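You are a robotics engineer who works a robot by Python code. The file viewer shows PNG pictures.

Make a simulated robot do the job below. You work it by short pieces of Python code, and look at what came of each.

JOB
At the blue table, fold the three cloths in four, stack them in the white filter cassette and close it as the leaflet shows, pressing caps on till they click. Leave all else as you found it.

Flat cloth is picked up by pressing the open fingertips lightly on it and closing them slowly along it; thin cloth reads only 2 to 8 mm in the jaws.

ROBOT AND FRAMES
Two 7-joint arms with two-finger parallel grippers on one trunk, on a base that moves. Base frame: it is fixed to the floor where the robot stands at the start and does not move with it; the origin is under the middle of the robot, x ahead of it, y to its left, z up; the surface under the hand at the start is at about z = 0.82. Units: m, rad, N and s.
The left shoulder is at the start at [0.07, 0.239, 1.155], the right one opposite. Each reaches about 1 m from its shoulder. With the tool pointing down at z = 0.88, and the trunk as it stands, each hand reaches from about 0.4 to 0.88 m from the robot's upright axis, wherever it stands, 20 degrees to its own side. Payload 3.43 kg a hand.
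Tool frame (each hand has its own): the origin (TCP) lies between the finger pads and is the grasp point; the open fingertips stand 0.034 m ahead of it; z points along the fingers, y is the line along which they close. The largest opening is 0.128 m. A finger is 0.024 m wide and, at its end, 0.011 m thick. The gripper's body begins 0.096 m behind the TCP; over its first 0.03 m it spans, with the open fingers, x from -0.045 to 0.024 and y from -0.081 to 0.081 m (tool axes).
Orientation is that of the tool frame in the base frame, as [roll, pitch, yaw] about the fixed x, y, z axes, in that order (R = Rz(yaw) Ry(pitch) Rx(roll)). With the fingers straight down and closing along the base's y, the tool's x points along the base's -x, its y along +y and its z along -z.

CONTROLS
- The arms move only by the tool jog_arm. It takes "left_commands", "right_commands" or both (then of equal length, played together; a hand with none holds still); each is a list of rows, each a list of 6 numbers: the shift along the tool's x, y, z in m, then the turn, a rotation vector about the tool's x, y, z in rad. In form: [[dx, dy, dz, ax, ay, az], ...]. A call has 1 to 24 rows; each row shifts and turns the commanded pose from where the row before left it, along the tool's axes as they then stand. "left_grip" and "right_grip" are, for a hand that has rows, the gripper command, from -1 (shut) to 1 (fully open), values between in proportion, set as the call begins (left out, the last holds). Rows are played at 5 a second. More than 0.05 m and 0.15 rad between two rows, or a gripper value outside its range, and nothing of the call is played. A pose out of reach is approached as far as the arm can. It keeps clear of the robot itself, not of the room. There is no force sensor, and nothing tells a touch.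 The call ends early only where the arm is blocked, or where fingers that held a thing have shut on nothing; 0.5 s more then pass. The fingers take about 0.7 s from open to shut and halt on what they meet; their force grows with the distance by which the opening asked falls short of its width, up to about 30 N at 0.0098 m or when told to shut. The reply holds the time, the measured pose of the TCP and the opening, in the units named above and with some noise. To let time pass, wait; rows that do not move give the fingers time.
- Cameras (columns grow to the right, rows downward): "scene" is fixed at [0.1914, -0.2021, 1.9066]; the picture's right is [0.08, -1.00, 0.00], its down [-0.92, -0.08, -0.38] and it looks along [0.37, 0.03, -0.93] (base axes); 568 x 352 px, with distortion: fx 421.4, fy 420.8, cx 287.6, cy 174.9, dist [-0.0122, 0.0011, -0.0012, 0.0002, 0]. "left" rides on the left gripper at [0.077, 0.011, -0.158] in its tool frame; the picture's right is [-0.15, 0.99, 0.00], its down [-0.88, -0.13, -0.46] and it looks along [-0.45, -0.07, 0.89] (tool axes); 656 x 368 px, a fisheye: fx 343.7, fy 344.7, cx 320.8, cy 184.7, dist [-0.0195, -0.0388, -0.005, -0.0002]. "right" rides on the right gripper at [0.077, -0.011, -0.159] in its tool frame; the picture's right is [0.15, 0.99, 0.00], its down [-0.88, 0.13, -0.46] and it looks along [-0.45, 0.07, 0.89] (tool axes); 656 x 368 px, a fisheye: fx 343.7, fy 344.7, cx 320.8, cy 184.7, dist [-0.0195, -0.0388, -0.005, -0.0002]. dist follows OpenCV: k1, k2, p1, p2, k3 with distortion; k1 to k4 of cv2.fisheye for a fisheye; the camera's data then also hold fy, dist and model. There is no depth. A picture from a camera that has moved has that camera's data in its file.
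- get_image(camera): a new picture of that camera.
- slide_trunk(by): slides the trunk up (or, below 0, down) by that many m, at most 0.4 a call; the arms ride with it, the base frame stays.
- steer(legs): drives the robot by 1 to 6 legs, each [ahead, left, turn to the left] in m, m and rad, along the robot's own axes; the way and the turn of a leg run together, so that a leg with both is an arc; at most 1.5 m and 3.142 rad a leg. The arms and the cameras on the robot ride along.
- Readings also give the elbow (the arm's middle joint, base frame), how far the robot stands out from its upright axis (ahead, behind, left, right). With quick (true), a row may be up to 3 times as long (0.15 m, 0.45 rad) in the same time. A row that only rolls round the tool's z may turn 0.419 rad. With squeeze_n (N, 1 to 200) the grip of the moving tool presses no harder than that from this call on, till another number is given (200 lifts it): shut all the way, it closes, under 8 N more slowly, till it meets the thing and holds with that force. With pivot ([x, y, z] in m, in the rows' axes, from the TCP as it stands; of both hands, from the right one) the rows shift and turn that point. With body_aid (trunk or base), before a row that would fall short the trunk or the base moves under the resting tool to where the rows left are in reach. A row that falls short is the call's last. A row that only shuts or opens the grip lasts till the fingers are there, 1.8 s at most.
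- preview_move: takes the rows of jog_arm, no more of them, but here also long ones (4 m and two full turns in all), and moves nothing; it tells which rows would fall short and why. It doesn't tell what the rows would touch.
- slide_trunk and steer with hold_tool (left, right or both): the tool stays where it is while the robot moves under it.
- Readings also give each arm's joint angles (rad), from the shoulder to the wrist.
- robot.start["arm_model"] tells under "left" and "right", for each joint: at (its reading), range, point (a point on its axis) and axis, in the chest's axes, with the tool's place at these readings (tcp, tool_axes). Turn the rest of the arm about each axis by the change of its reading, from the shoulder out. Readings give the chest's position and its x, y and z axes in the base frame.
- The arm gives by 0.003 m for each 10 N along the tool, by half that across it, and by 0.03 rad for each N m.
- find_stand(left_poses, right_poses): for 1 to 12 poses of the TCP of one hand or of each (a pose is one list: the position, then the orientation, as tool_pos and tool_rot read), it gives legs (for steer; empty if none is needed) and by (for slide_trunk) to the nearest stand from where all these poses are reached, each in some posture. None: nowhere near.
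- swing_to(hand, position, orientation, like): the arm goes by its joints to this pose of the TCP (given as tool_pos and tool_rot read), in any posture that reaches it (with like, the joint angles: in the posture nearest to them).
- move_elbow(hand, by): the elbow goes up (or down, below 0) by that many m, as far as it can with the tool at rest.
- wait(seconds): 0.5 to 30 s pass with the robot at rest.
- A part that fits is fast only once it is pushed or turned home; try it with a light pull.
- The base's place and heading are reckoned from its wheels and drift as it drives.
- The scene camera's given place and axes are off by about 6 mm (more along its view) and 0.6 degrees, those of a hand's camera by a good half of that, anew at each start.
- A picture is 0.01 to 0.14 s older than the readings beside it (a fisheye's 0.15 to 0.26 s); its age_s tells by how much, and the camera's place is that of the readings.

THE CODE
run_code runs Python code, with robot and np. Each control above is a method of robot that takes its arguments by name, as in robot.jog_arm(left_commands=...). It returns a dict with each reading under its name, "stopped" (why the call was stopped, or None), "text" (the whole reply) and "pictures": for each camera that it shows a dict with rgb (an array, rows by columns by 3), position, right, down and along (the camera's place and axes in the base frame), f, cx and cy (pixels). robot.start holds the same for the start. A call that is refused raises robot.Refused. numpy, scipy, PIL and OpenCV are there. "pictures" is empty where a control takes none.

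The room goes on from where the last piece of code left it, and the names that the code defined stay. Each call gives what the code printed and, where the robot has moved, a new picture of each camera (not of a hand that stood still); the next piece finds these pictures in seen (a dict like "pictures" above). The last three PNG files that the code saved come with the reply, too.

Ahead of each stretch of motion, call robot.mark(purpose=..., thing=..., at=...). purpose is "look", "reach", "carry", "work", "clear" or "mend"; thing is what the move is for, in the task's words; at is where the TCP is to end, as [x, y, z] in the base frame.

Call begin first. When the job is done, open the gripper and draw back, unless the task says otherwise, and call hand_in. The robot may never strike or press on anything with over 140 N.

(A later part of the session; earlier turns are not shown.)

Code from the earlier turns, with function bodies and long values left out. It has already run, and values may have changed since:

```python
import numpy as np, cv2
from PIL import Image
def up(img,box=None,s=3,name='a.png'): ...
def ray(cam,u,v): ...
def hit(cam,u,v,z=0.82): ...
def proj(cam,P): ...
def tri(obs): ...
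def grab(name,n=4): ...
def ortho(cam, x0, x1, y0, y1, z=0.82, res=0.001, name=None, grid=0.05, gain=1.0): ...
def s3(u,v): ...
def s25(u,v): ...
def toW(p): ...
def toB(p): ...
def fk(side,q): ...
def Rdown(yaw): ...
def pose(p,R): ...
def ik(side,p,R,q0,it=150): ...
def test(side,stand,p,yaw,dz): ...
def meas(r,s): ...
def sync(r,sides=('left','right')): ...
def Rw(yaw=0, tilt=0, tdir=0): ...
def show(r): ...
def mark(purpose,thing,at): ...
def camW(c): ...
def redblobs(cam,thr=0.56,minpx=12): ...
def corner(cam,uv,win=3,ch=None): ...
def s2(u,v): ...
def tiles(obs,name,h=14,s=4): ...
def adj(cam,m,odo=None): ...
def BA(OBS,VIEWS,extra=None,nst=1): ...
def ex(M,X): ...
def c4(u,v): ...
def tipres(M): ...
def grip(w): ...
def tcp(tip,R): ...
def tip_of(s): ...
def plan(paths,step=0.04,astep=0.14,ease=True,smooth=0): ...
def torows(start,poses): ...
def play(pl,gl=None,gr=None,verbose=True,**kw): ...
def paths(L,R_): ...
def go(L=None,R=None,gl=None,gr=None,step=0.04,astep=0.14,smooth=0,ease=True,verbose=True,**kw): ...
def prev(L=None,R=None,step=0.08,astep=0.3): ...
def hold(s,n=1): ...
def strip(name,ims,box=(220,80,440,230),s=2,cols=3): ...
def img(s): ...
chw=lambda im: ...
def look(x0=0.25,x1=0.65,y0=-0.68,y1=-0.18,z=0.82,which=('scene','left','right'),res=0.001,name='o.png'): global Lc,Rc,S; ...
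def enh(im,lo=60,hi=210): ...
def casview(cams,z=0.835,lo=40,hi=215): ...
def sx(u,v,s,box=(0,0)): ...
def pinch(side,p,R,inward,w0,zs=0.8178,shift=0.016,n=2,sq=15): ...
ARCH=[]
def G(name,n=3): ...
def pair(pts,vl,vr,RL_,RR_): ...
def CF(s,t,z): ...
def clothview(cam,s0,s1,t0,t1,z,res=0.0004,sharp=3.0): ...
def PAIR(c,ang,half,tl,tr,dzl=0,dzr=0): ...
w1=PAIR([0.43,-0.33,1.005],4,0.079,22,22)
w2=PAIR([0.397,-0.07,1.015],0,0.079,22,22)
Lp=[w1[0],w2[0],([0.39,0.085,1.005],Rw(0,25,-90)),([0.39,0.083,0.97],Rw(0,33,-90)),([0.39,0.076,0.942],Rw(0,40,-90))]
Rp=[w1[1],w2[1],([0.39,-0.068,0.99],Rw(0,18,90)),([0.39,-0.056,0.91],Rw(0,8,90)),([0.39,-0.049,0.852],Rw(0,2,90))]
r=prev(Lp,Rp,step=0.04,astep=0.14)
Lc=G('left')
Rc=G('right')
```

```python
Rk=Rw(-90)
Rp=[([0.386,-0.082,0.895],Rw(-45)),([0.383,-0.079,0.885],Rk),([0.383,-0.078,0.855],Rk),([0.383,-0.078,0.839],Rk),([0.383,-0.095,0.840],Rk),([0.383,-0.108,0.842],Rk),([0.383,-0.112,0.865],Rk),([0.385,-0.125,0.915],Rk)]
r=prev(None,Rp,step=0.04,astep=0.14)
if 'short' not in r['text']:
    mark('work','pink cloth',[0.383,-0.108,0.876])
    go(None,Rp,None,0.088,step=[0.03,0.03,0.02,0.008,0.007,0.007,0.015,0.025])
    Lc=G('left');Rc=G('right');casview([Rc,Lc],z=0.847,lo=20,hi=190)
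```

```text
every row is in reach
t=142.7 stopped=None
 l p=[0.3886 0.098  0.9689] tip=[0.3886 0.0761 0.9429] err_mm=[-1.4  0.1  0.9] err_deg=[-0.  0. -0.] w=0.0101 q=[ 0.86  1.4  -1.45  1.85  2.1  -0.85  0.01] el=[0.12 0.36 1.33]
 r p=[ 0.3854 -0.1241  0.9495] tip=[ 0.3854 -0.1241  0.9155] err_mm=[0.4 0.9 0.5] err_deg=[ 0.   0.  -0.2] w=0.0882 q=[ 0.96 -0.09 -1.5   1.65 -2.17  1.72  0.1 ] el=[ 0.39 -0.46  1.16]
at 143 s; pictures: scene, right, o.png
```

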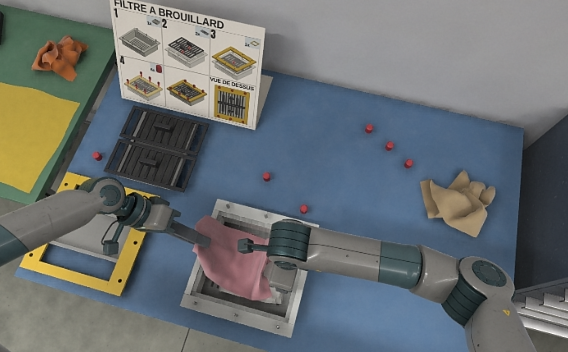

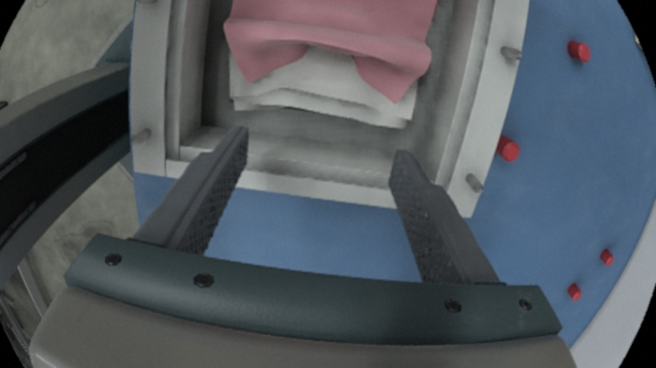

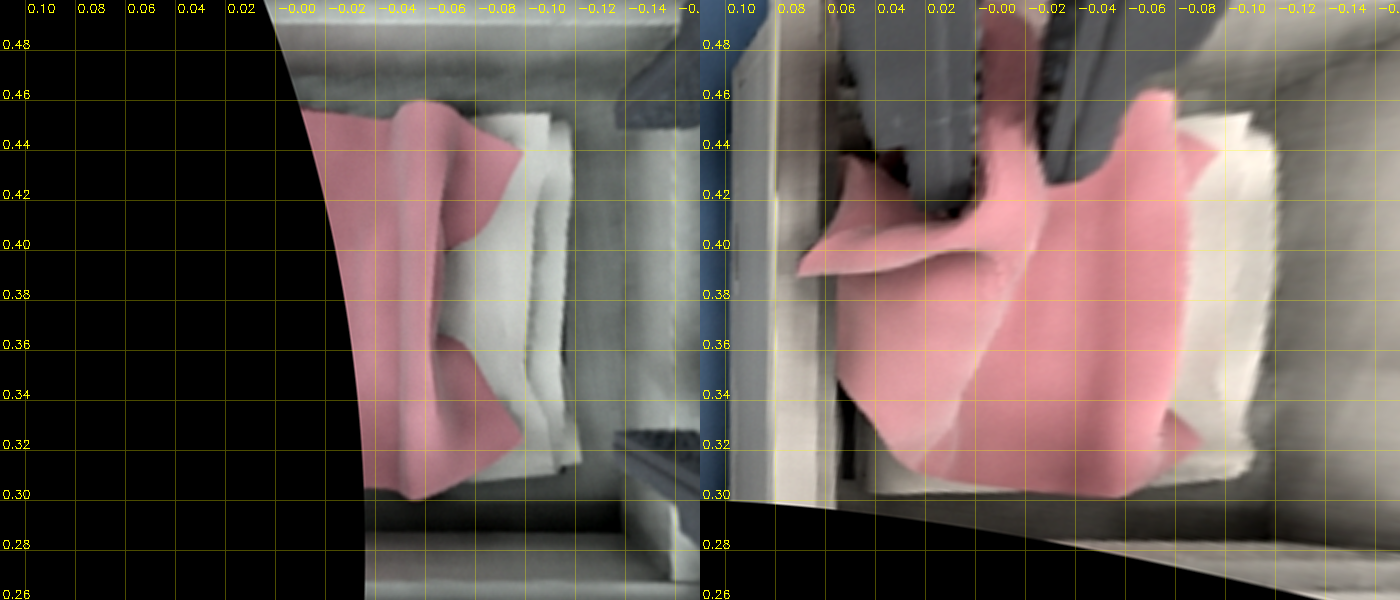

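```python
Rp=[([0.383,-0.092,0.875],Rk),([0.383,-0.085,0.852],Rk),([0.383,-0.085,0.832],Rk),([0.383,-0.090,0.830],Rk)]
mark('work','pink cloth',[0.383,-0.09,0.865])
go(None,Rp,step=[0.025,0.02,0.008,0.006])
go([([0.39,0.108,0.958],Rw(0,42,-90))],None,step=0.009)
Lc=G('left');Rc=G('right');up(enh(Lc['rgb'],30,200),(100,0,480,280),3.5,'l.png');up(enh(Rc['rgb'],20,170),None,2,'r.png')
```

```text
t=144.6 stopped=None
 l p=[0.3884 0.0978 0.9691] tip=[0.3884 0.076  0.9431] err_mm=[-1.6 -0.   1.1] err_deg=[-0.  0. -0.] w=0.0101 q=[ 0.85  1.4  -1.45  1.85  2.1  -0.84  0.01] el=[0.12 0.36 1.33]
 r p=[ 0.3837 -0.0879  0.8662] tip=[ 0.3837 -0.0878  0.8322] err_mm=[0.7 2.1 2.2] err_deg=[ 0.1 -0.1 -0.2] w=0.0882 q=[ 0.87 -0.18 -1.58  1.4  -2.27  1.56  0.01] el=[ 0.36 -0.43  1.13]
t=146.0 stopped=None
 l p=[0.3887 0.1307 0.9838] tip=[0.3887 0.1079 0.9586] err_mm=[-1.3 -0.1  0.5] err_deg=[-0.1  0.  -0. ] w=0.0101 q=[ 0.84  1.44 -1.42  1.77  2.23 -0.92 -0.13] el=[0.11 0.36 1.34]
 r p=[ 0.3836 -0.0879  0.8661] tip=[ 0.3837 -0.0879  0.8321] err_mm=[0.6 2.1 2.1] err_deg=[ 0.1 -0.2 -0.2] w=0.0882 q=[ 0.87 -0.18 -1.58  1.4  -2.27  1.56  0.01] el=[ 0.36 -0.43  1.13]
at 146 s; pictures: scene, right, left, l.png, r.png
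```

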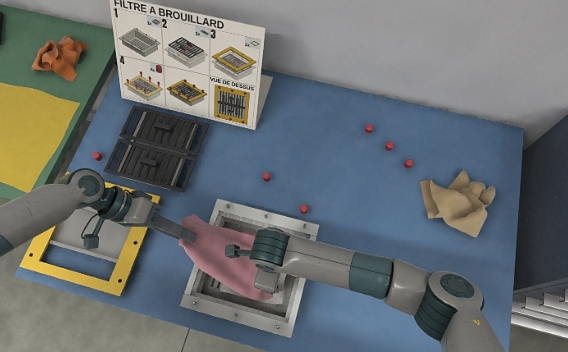

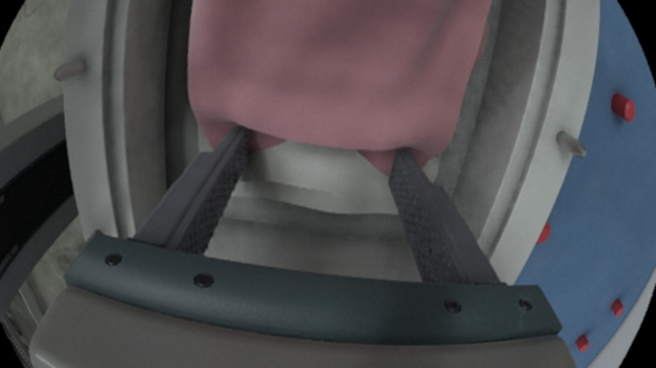

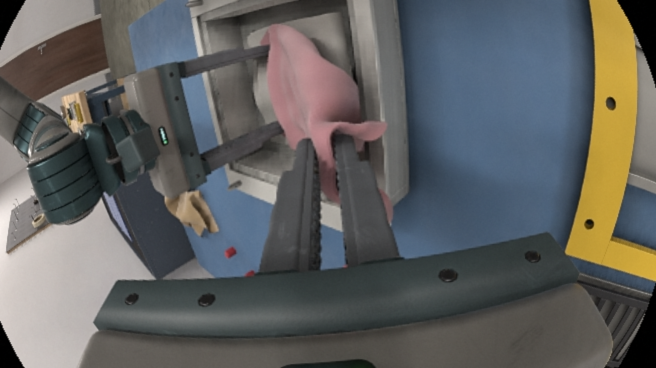

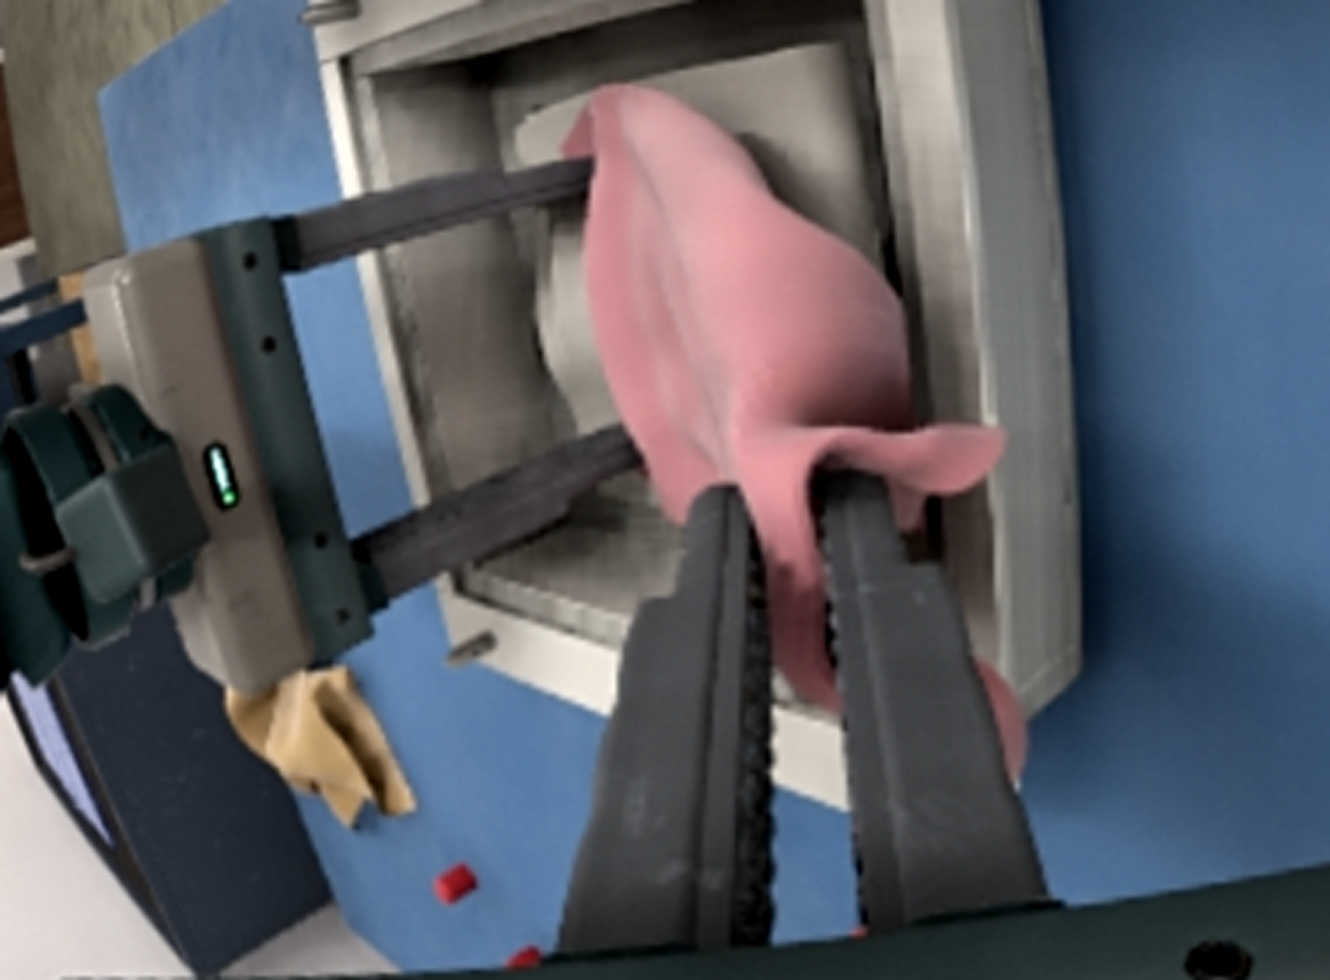

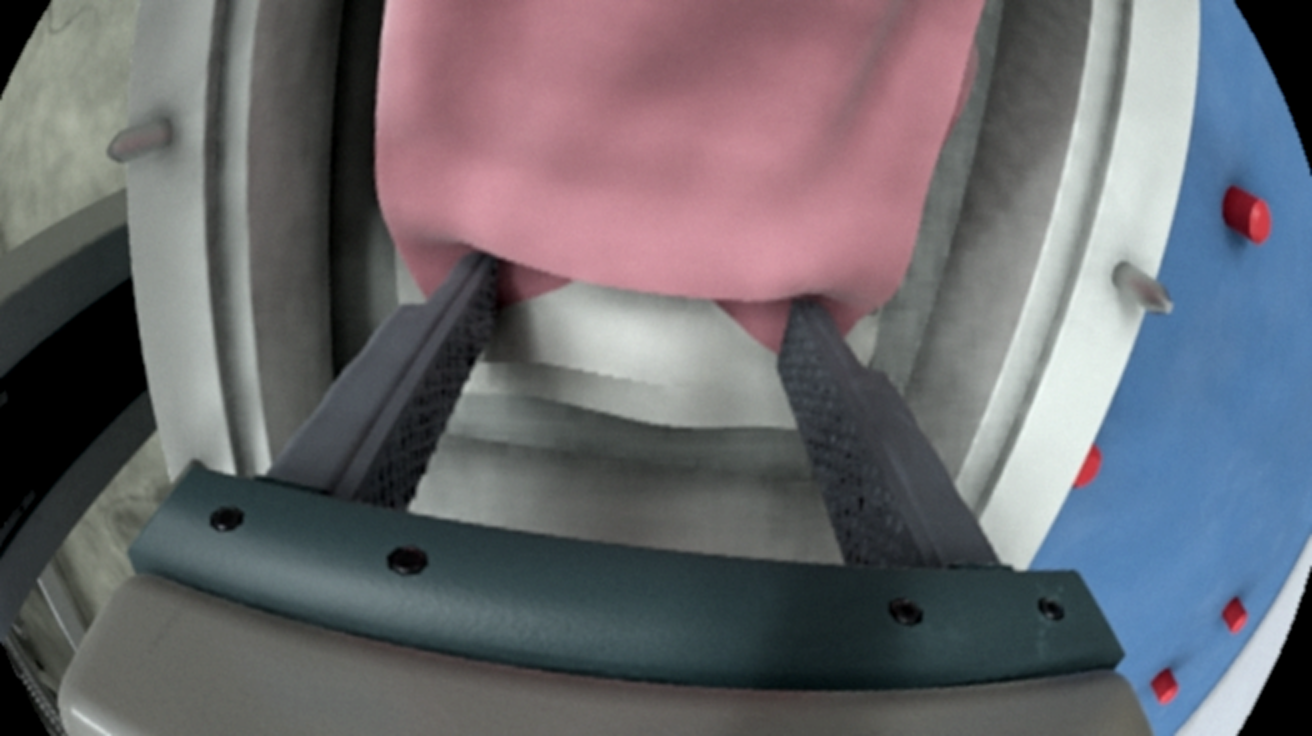

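```python
go([([0.39,0.122,0.962],Rw(0,42,-90))],[([0.383,-0.094,0.830],Rk)],None,0.118,step=0.005)
Lc=G('left');Rc=G('right');up(enh(Lc['rgb'],30,200),(100,0,480,280),3.5,'l.png');up(enh(Rc['rgb'],20,170),None,2,'r.png')
```

```text
t=147.4 stopped=None
 l p=[0.3886 0.1448 0.9877] tip=[0.3886 0.1219 0.9625] err_mm=[-1.4  0.   0.4] err_deg=[-0.2  0.  -0. ] w=0.0101 q=[ 0.84  1.45 -1.41  1.74  2.25 -0.96 -0.16] el=[0.11 0.37 1.34]
 r p=[ 0.3828 -0.0923  0.8663] tip=[ 0.383  -0.0922  0.8323] err_mm=[-0.2  1.7  2.3] err_deg=[ 0.2 -0.3 -0.1] w=0.1179 q=[ 0.87 -0.16 -1.59  1.42 -2.27  1.56  0.02] el=[ 0.36 -0.43  1.13]
at 148 s; pictures: scene, right, left, l.png, r.png
```

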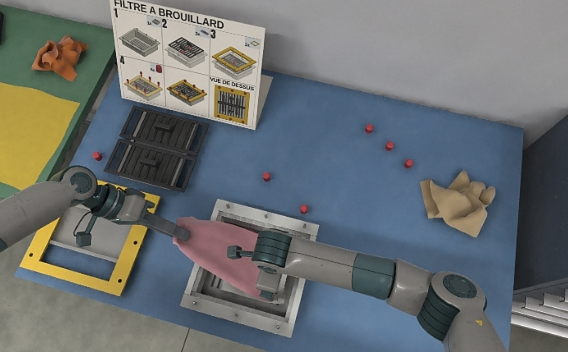

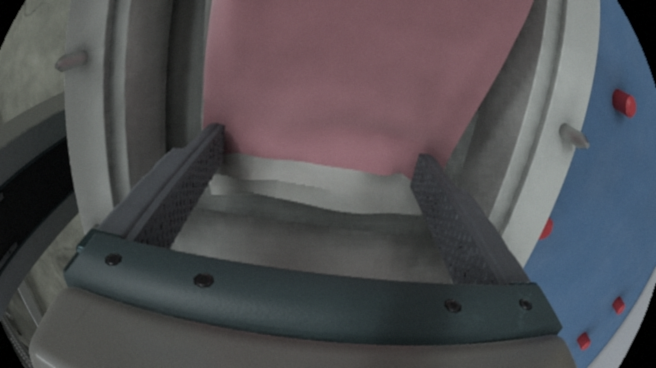

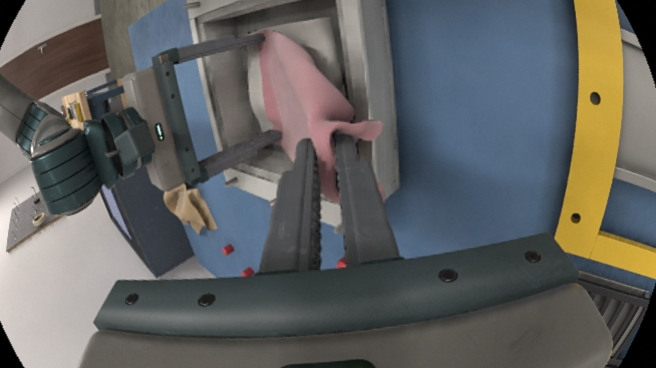

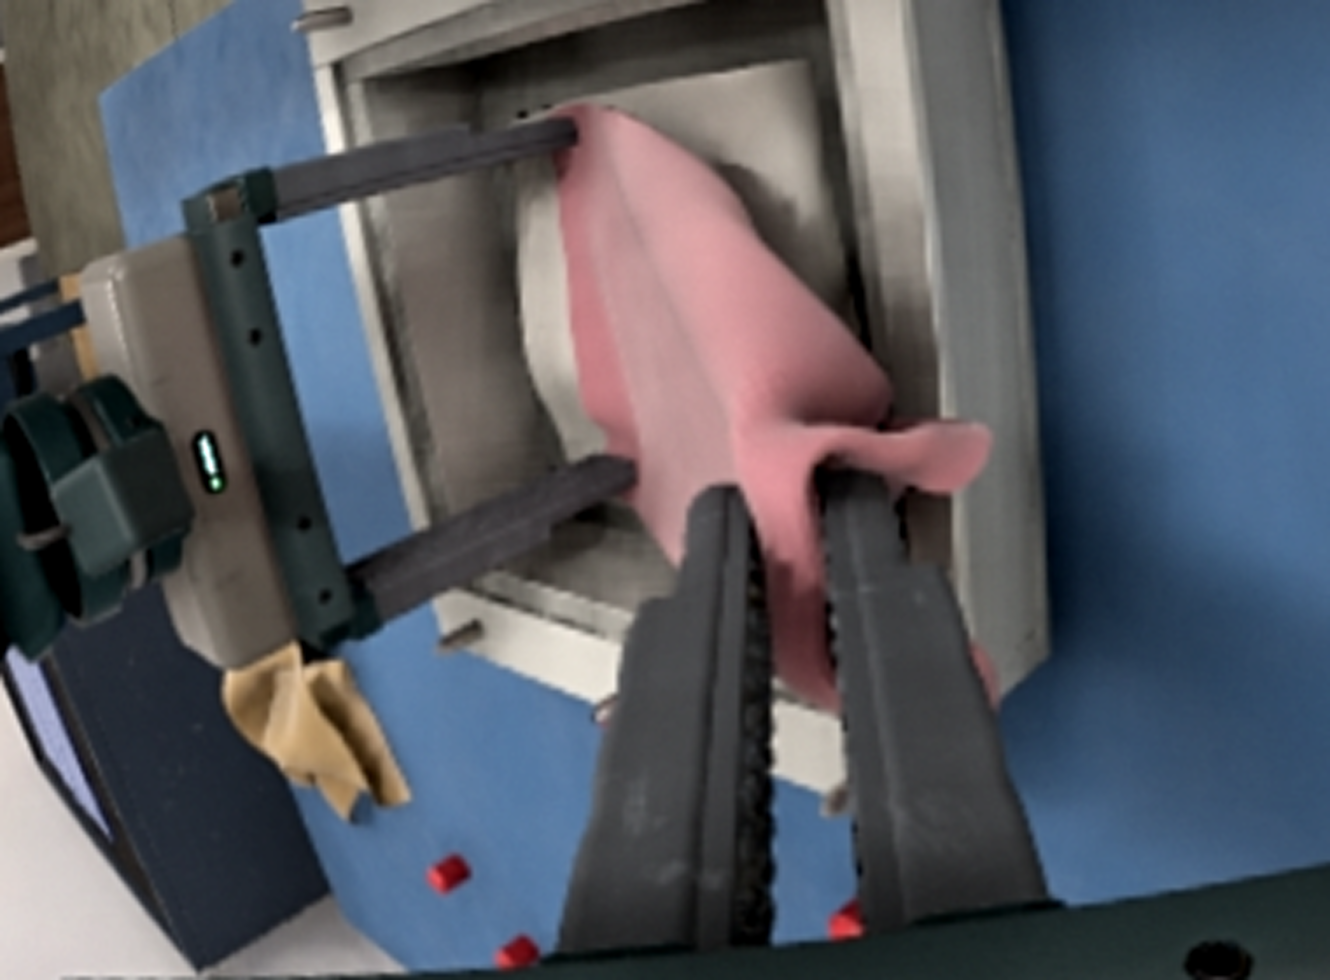

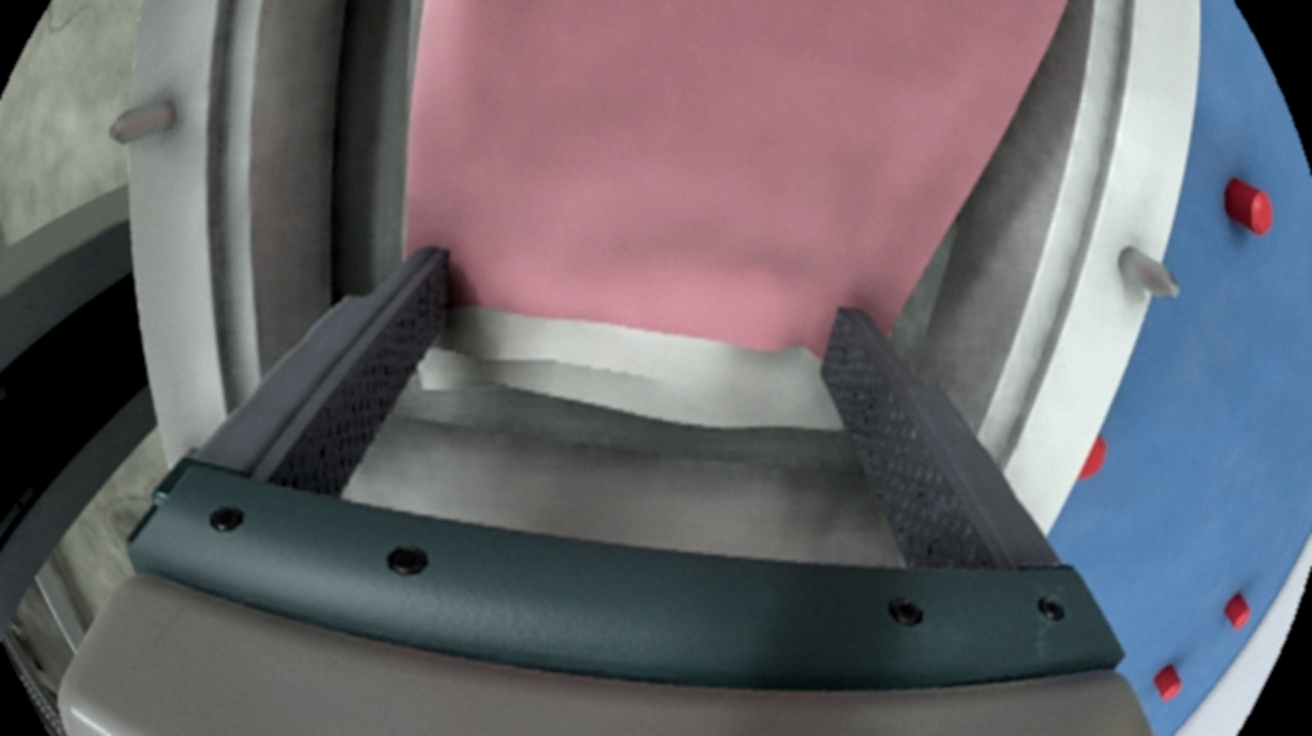

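```python
mark('work','pink cloth',[0.39,-0.05,0.90])
go([([0.39,0.095,0.945],Rw(0,38,-90)),([0.39,0.068,0.925],Rw(0,30,-90))],None,step=0.015,astep=0.1)
Rp=[([0.383,-0.094,0.865],Rk),([0.383,-0.10,0.93],Rk),([0.395,-0.20,0.99],Rw(-75)),([0.41,-0.30,1.0],Rw(-55,4,90)),([0.43,-0.39,1.0],Rw(-35,8,90)),([0.44,-0.44,1.0],Rw(-18,8,90)),([0.45,-0.46,1.0],Rw(-5,8,90))]
Lp=[([0.39,0.066,0.925],Rw(0,29,-90)),([0.39,0.062,0.925],Rw(0,26,-90)),([0.39,0.048,0.927],Rw(0,16,-90)),([0.39,0.03,0.925],Rw(0,2,-90)),([0.39,0.008,0.915],Rw(0,14,90)),([0.39,-0.015,0.895],Rw(0,30,90)),([0.39,-0.032,0.872],Rw(0,42,90))]
r=prev(Lp,Rp,step=0.04,astep=0.14)
if 'short' not in r['text']:
    go(Lp,Rp,step=[0.015,0.03]+[0.035]*5,astep=0.12,smooth=1)
    Lc=G('left');S=G('scene',6);up(enh(Lc['rgb'],30,200),(130,0,530,280),3.5,'l.png');casview([S,Lc],z=0.847,lo=20,hi=200)
```

```text
t=149.4 stopped=None
 l p=[0.3887 0.0852 0.9558] tip=[0.3888 0.0681 0.9264] err_mm=[-1.3  0.2  1.4] err_deg=[-0.1 -0.2 -0. ] w=0.0101 q=[ 0.95  1.38 -1.54  1.96  1.77 -0.83  0.34] el=[0.14 0.36 1.33]
 r p=[ 0.3831 -0.0925  0.8661] tip=[ 0.3832 -0.0923  0.8321] err_mm=[0.1 1.5 2.1] err_deg=[ 0.2 -0.2 -0.1] w=0.1179 q=[ 0.87 -0.16 -1.58  1.42 -2.27  1.56  0.02] el=[ 0.36 -0.43  1.13]
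every row is in reach
t=154.4 stopped=None
 l p=[ 0.3888 -0.056   0.8982] tip=[ 0.3887 -0.0333  0.8729] err_mm=[-1.2 -1.3  0.9] err_deg=[-0.  -0.   0.2] w=0.0021 q=[ 1.15  0.42 -2.    1.92  1.06 -1.91  1.72] el=[0.4  0.09 1.22]
 r p=[ 0.4502 -0.4655  1.0346] tip=[ 0.4503 -0.4607  1.0009] err_mm=[ 0.2 -0.8  0.9] err_deg=[ 0.1 -0.1 -0. ] w=0.1179 q=[ 1.25  0.8  -1.55  2.16 -1.84  1.38 -1.7 ] el=[ 0.34 -0.82  1.3 ]
at 154 s; pictures: scene, right, left, l.png, o.png
```

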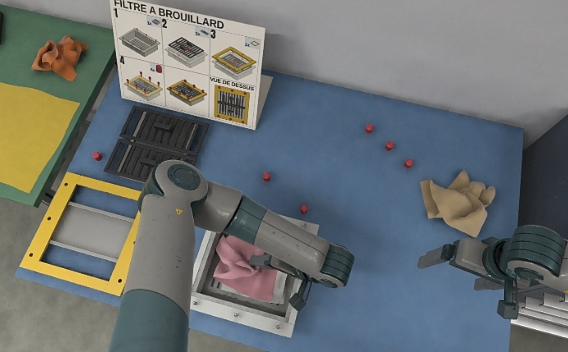

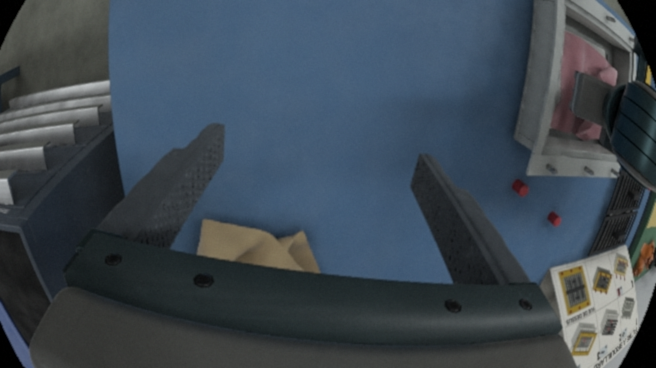

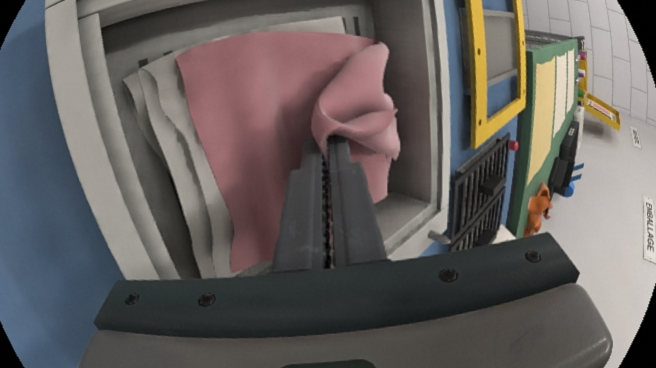

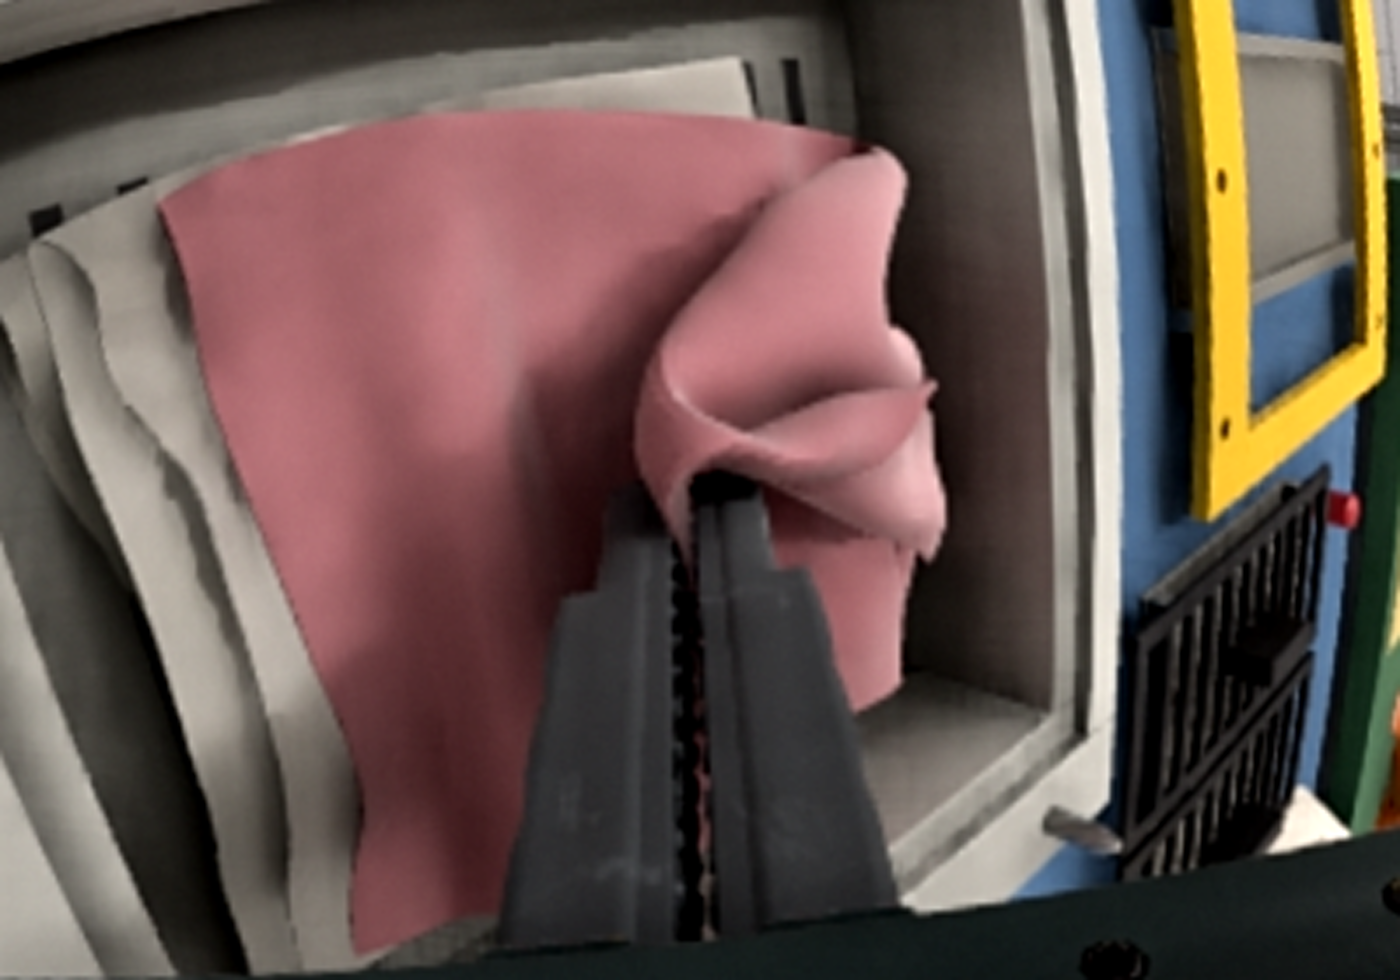

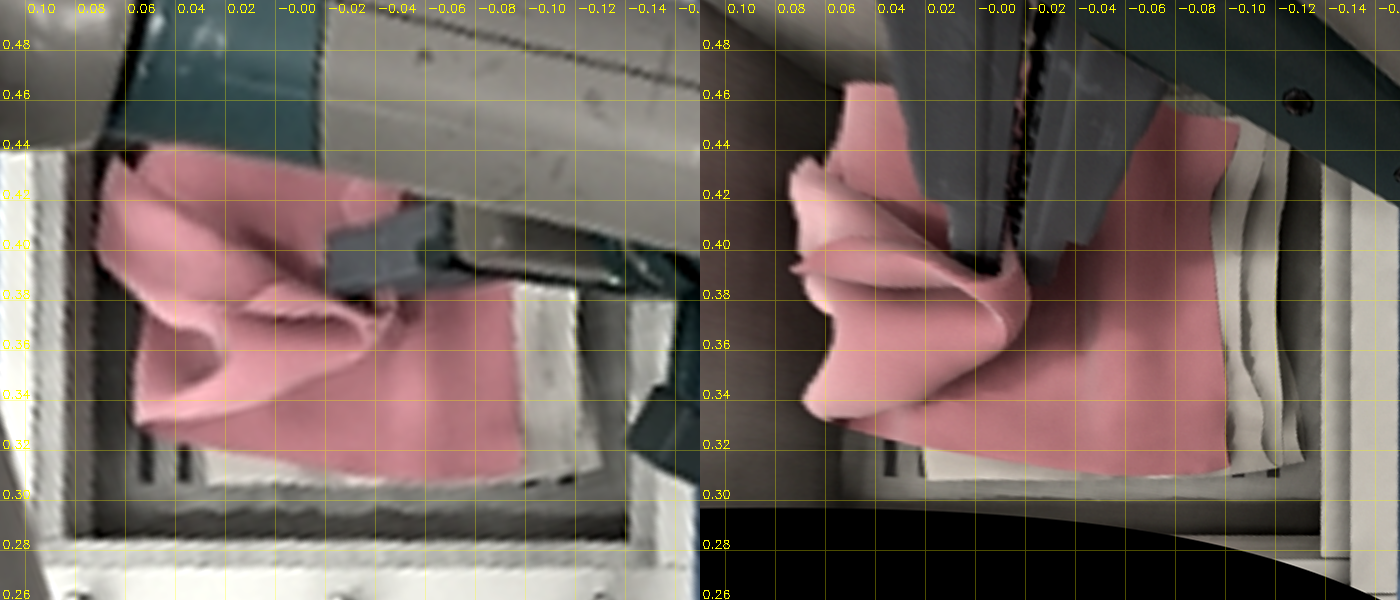

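```python
mark('clear','pink cloth',[0.39,-0.03,0.97])
go([([0.39,-0.04,0.872],Rw(0,40,90))],None,0.035)
go([([0.39,-0.062,0.895],Rw(0,36,90)),([0.405,-0.04,0.935],Rw(0,10,90))],None,step=0.018,astep=0.12,smooth=1)
Lc=G('left',6);S=G('scene',6);Rc=G('right');up(enh(Lc['rgb'],30,200),(170,0,520,280),4,'l.png');casview([S,Lc],z=0.852,lo=20,hi=200)
```

```text
t=155.2 stopped=None
 l p=[ 0.3889 -0.0622  0.8984] tip=[ 0.3888 -0.0403  0.8724] err_mm=[-1.1 -0.4  0.4] err_deg=[0.2 0.1 0.2] w=0.0353 q=[ 1.18  0.42 -2.03  1.94  1.08 -1.87  1.73] el=[0.41 0.09 1.23]
 r p=[ 0.4498 -0.4653  1.0345] tip=[ 0.4499 -0.4604  1.0008] err_mm=[-0.2 -0.5  0.8] err_deg=[ 0.1 -0.1 -0. ] w=0.1179 q=[ 1.25  0.8  -1.55  2.16 -1.84  1.38 -1.7 ] el=[ 0.34 -0.82  1.3 ]
t=157.1 stopped=None
 l p=[ 0.4035 -0.0452  0.9687] tip=[ 0.4034 -0.0394  0.9352] err_mm=[-1.5  0.7  0.2] err_deg=[-0.1  0.2  0.1] w=0.0353 q=[ 1.32  0.81 -1.87  2.21  1.11 -1.48  1.5 ] el=[0.35 0.23 1.31]
 r p=[ 0.4497 -0.4644  1.0347] tip=[ 0.4498 -0.4596  1.001 ] err_mm=[-0.3  0.4  1. ] err_deg=[ 0.1 -0.1 -0. ] w=0.1179 q=[ 1.25  0.8  -1.55  2.16 -1.84  1.38 -1.7 ] el=[ 0.34 -0.82  1.3 ]
at 157 s; pictures: scene, left, l.png, o.png
```

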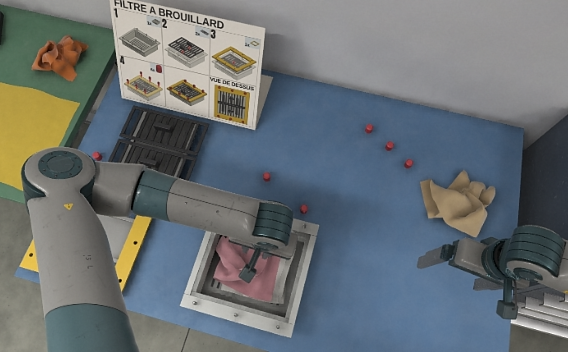

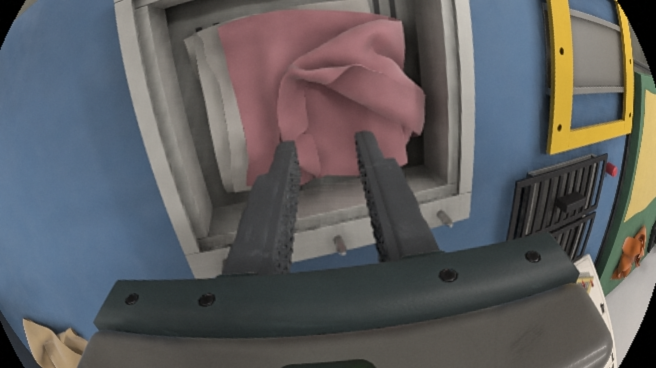

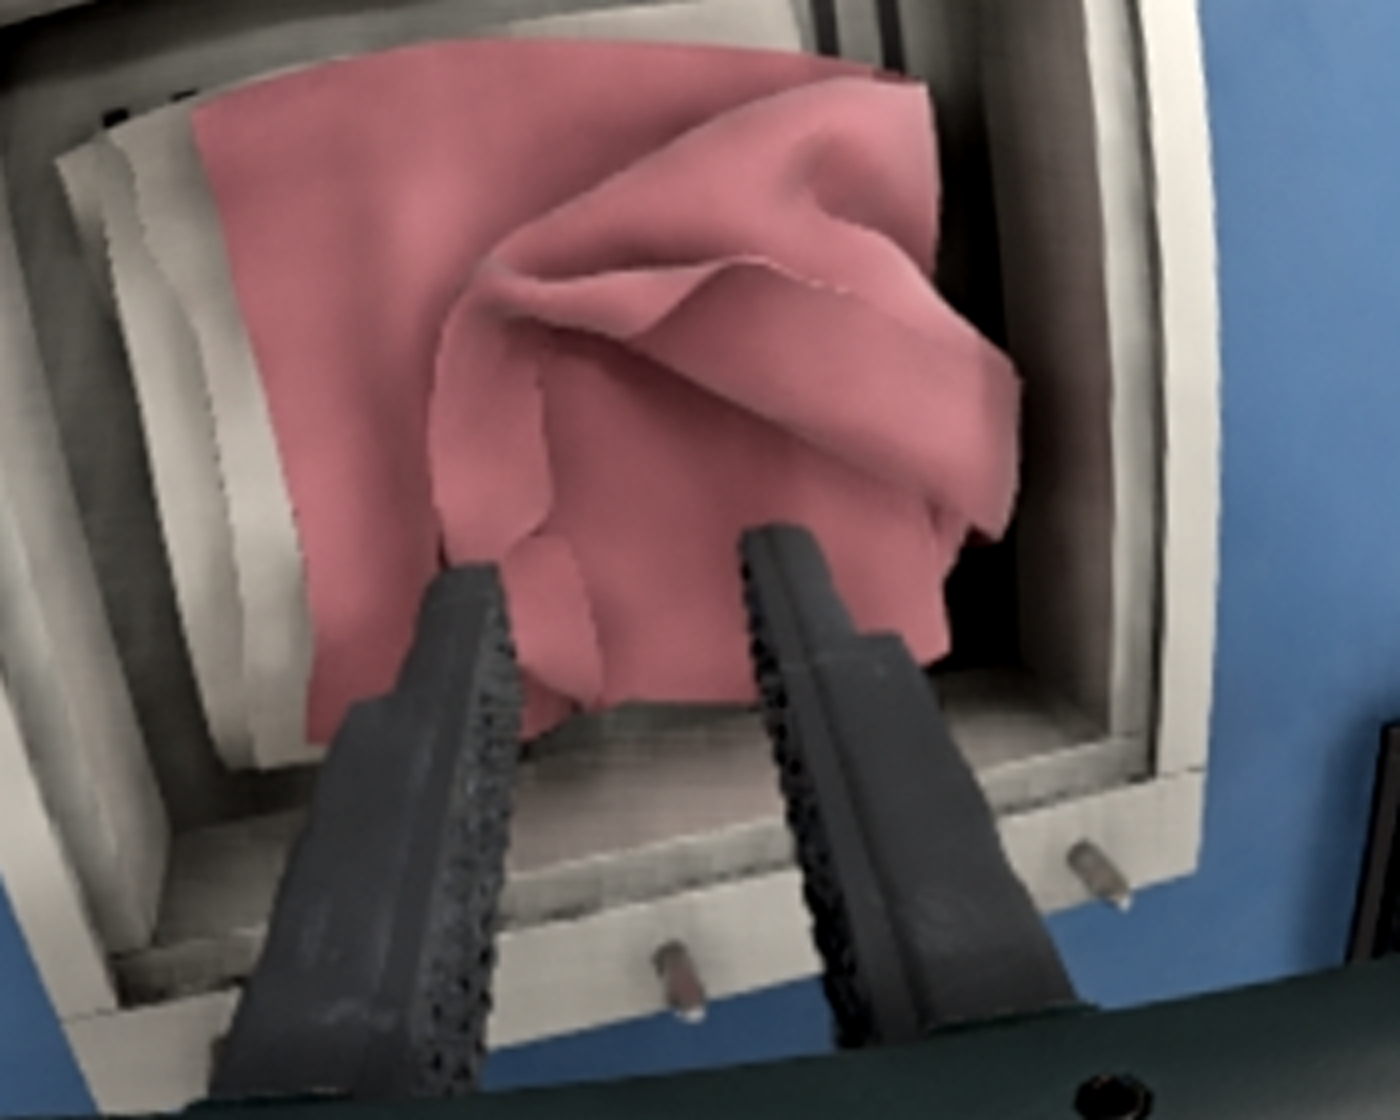

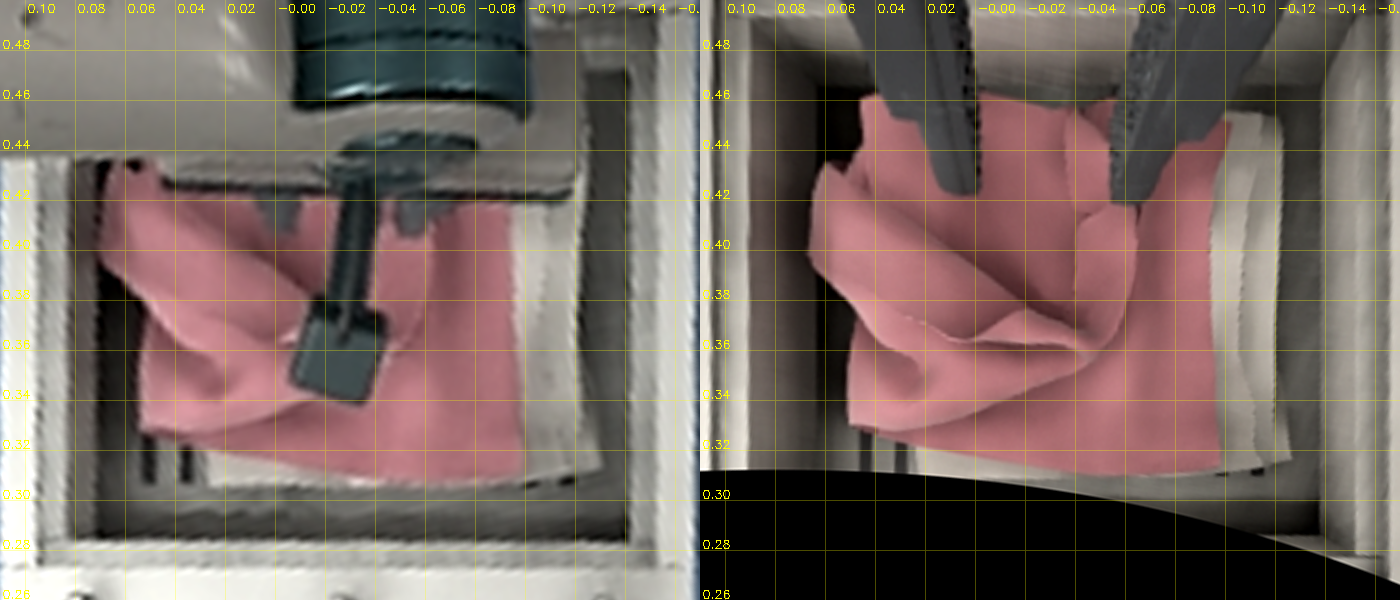

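```python
def sharp(cam,box,s,k=2.5,sig=10,gain=1.3):
    im=cv2.resize(cam['rgb'][box[1]:box[3],box[0]:box[2]],None,fx=s,fy=s,interpolation=cv2.INTER_CUBIC).astype(np.float32)
    bl=cv2.GaussianBlur(im,(0,0),sig*s/3); return np.clip(bl*gain+(im-bl)*k,0,255).astype(np.uint8)
Lc=G('left',12)
Image.fromarray(sharp(Lc,(260,0,440,190),7)).save('l.png')
Lprev=[a for a in ARCH if a[0]=='left' and abs(a[2]-154.4)<0.3][0][1]
Image.fromarray(sharp(Lprev,(290,20,420,220),6)).save('p.png')
Image.fromarray(sharp(G('scene',12),(200,225,300,315),12)).save('s.png')
```

```text
at 157 s; pictures: l.png, p.png, s.png
```

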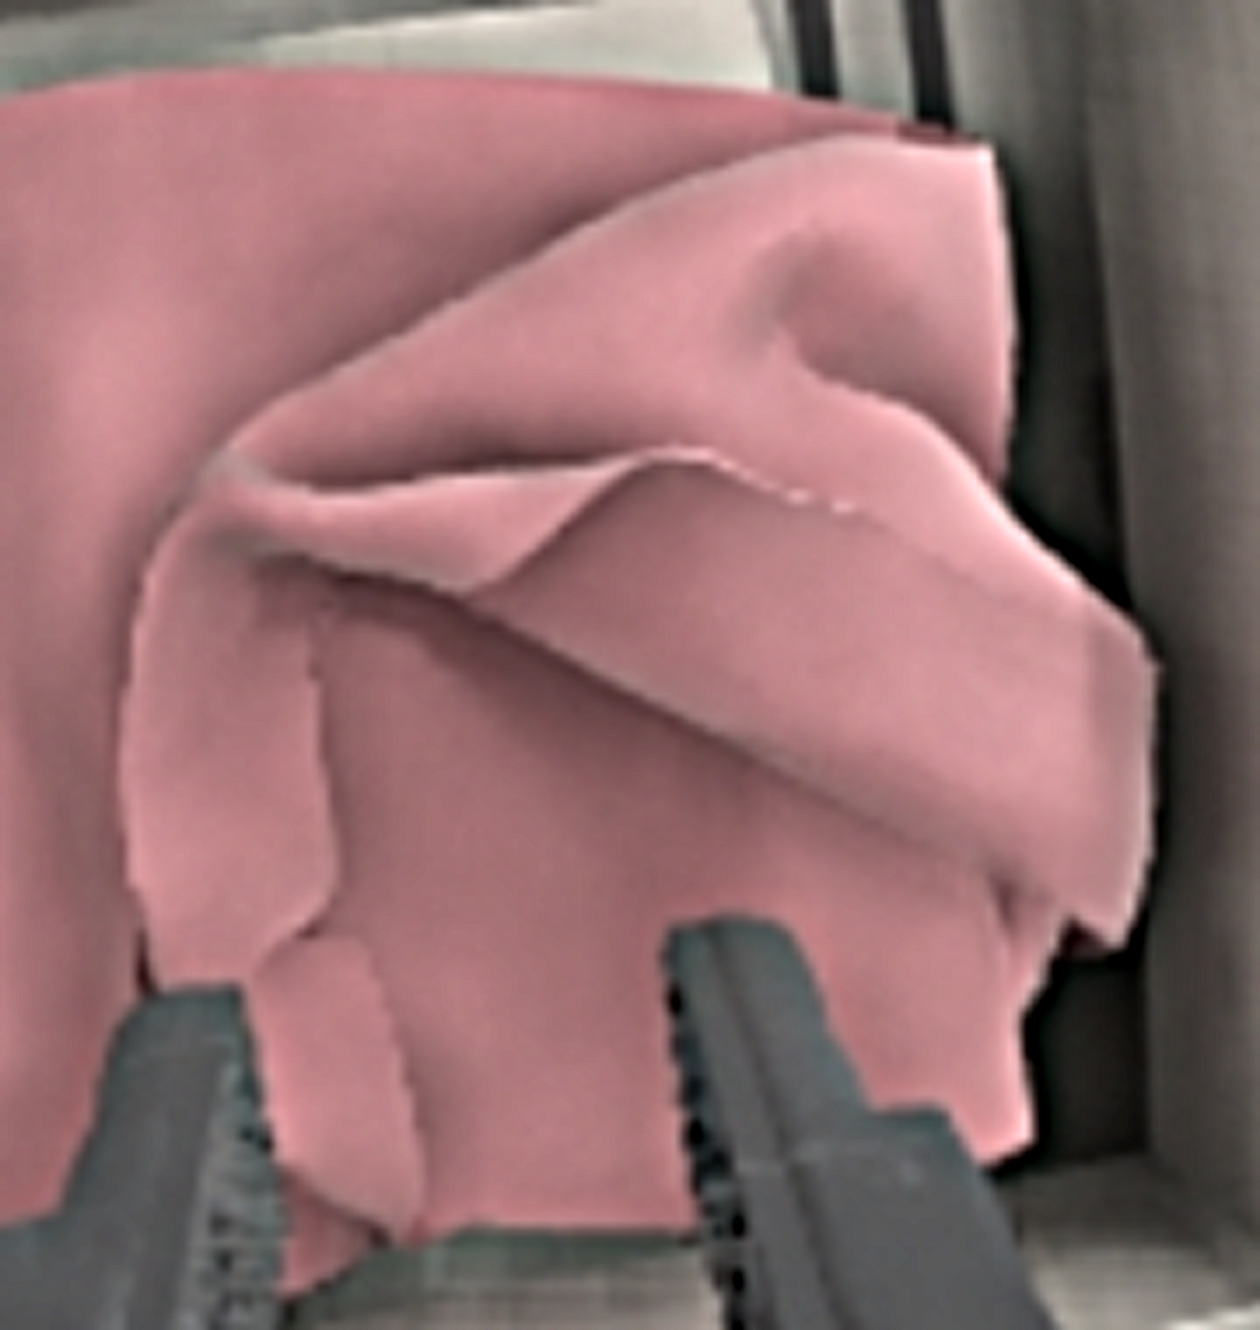

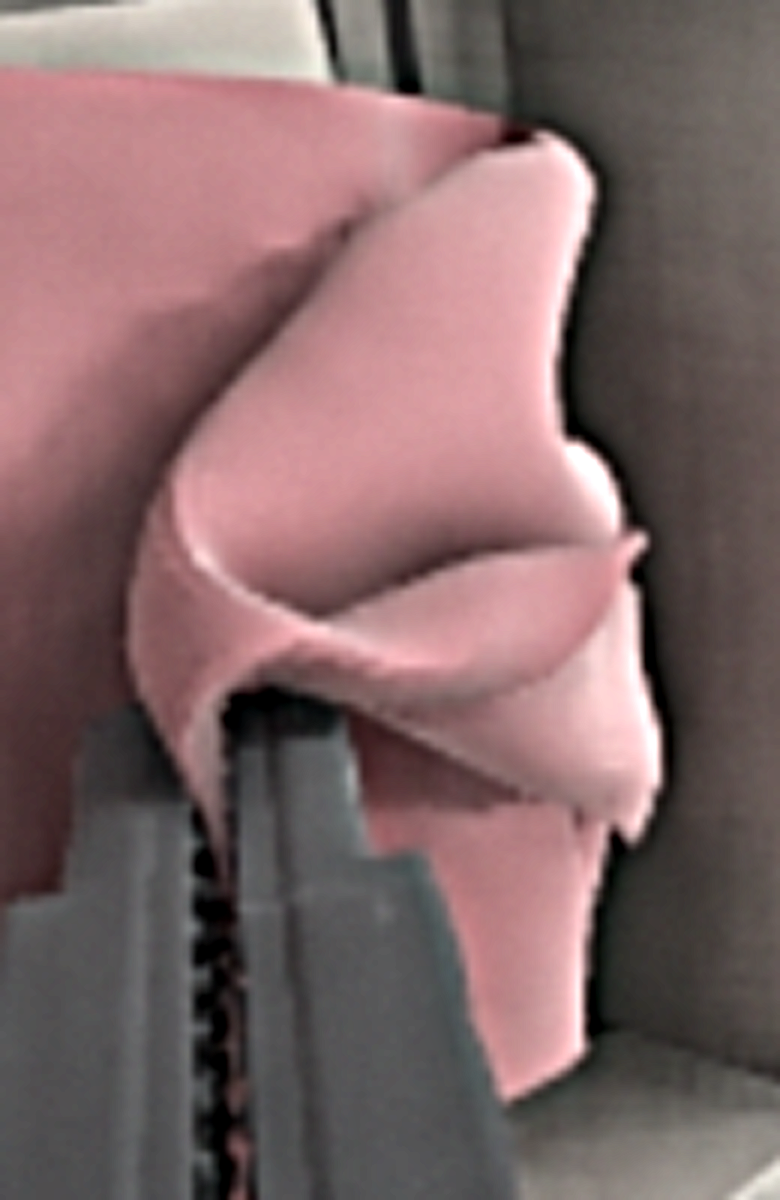

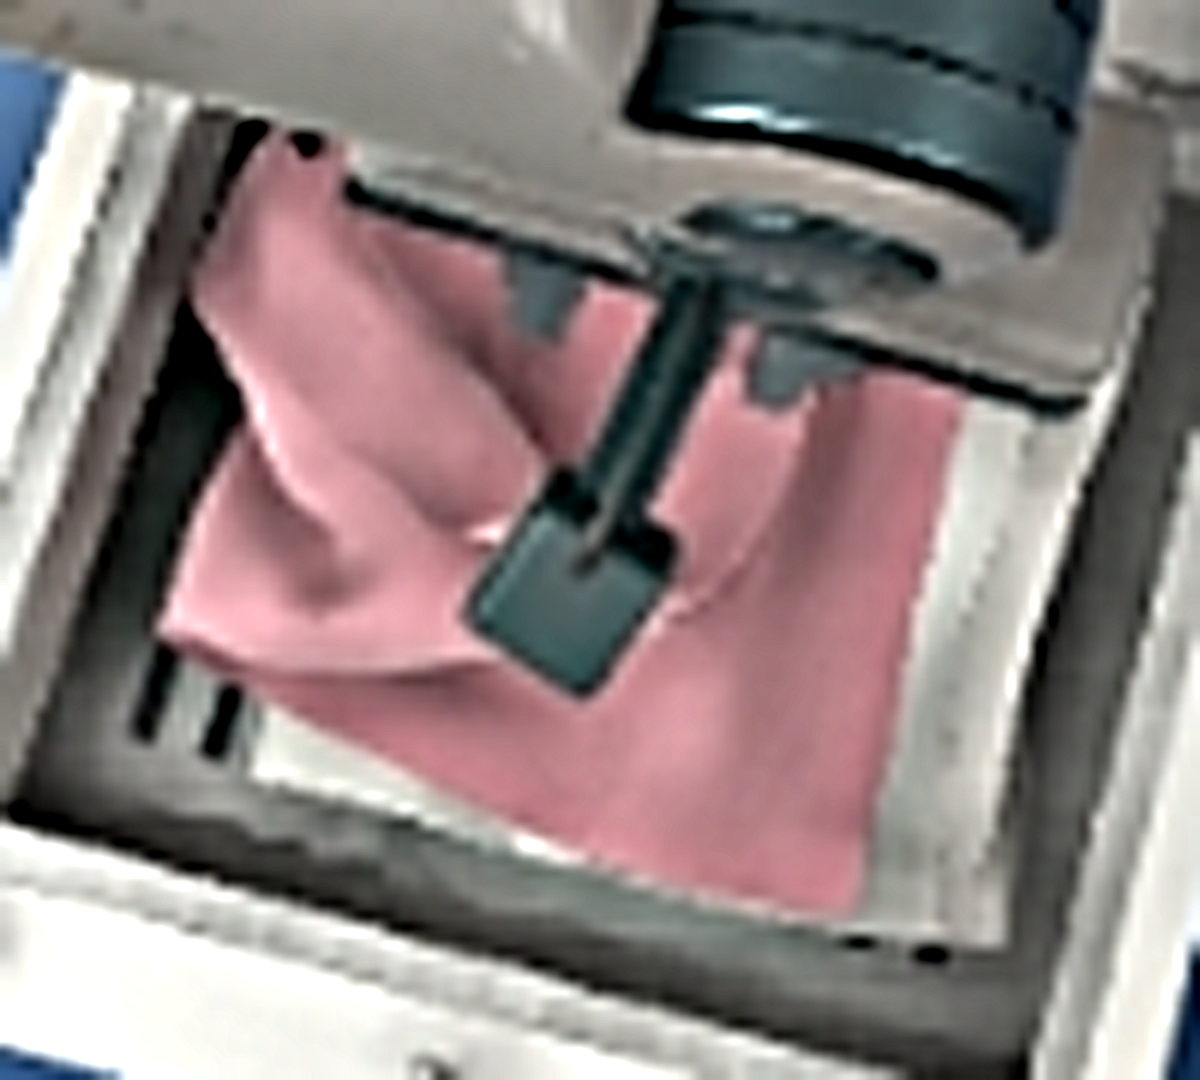

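```python
Lold=Lc
Lp=[([0.37,-0.022,0.925],Rw(62))]
r=prev(Lp,None,step=0.04,astep=0.14)
if 'short' not in r['text']:
    mark('mend','pink cloth',tcp(*Lp[-1]))
    go(Lp,None,0.035,step=0.02,astep=0.14)
    Lc=G('left',8);Image.fromarray(sharp(Lc,(200,0,480,220),5)).save('l.png');casview([Lold,Lc],z=0.865,lo=20,hi=200)
```

```text
every row is in reach
t=159.4 stopped=None
 l p=[ 0.3688 -0.0211  0.9591] tip=[ 0.3687 -0.0212  0.9251] err_mm=[-1.2  0.9  0.1] err_deg=[-0.1  0.   0. ] w=0.0353 q=[ 1.13  1.02 -1.71  2.3   1.05 -1.35  2.44] el=[0.27 0.29 1.28]
 r p=[ 0.4498 -0.4642  1.0348] tip=[ 0.4499 -0.4594  1.0011] err_mm=[-0.2  0.5  1.1] err_deg=[ 0.1 -0.1 -0. ] w=0.1179 q=[ 1.25  0.8  -1.55  2.16 -1.84  1.38 -1.7 ] el=[ 0.34 -0.82  1.3 ]
at 159 s; pictures: scene, left, l.png, o.png
```

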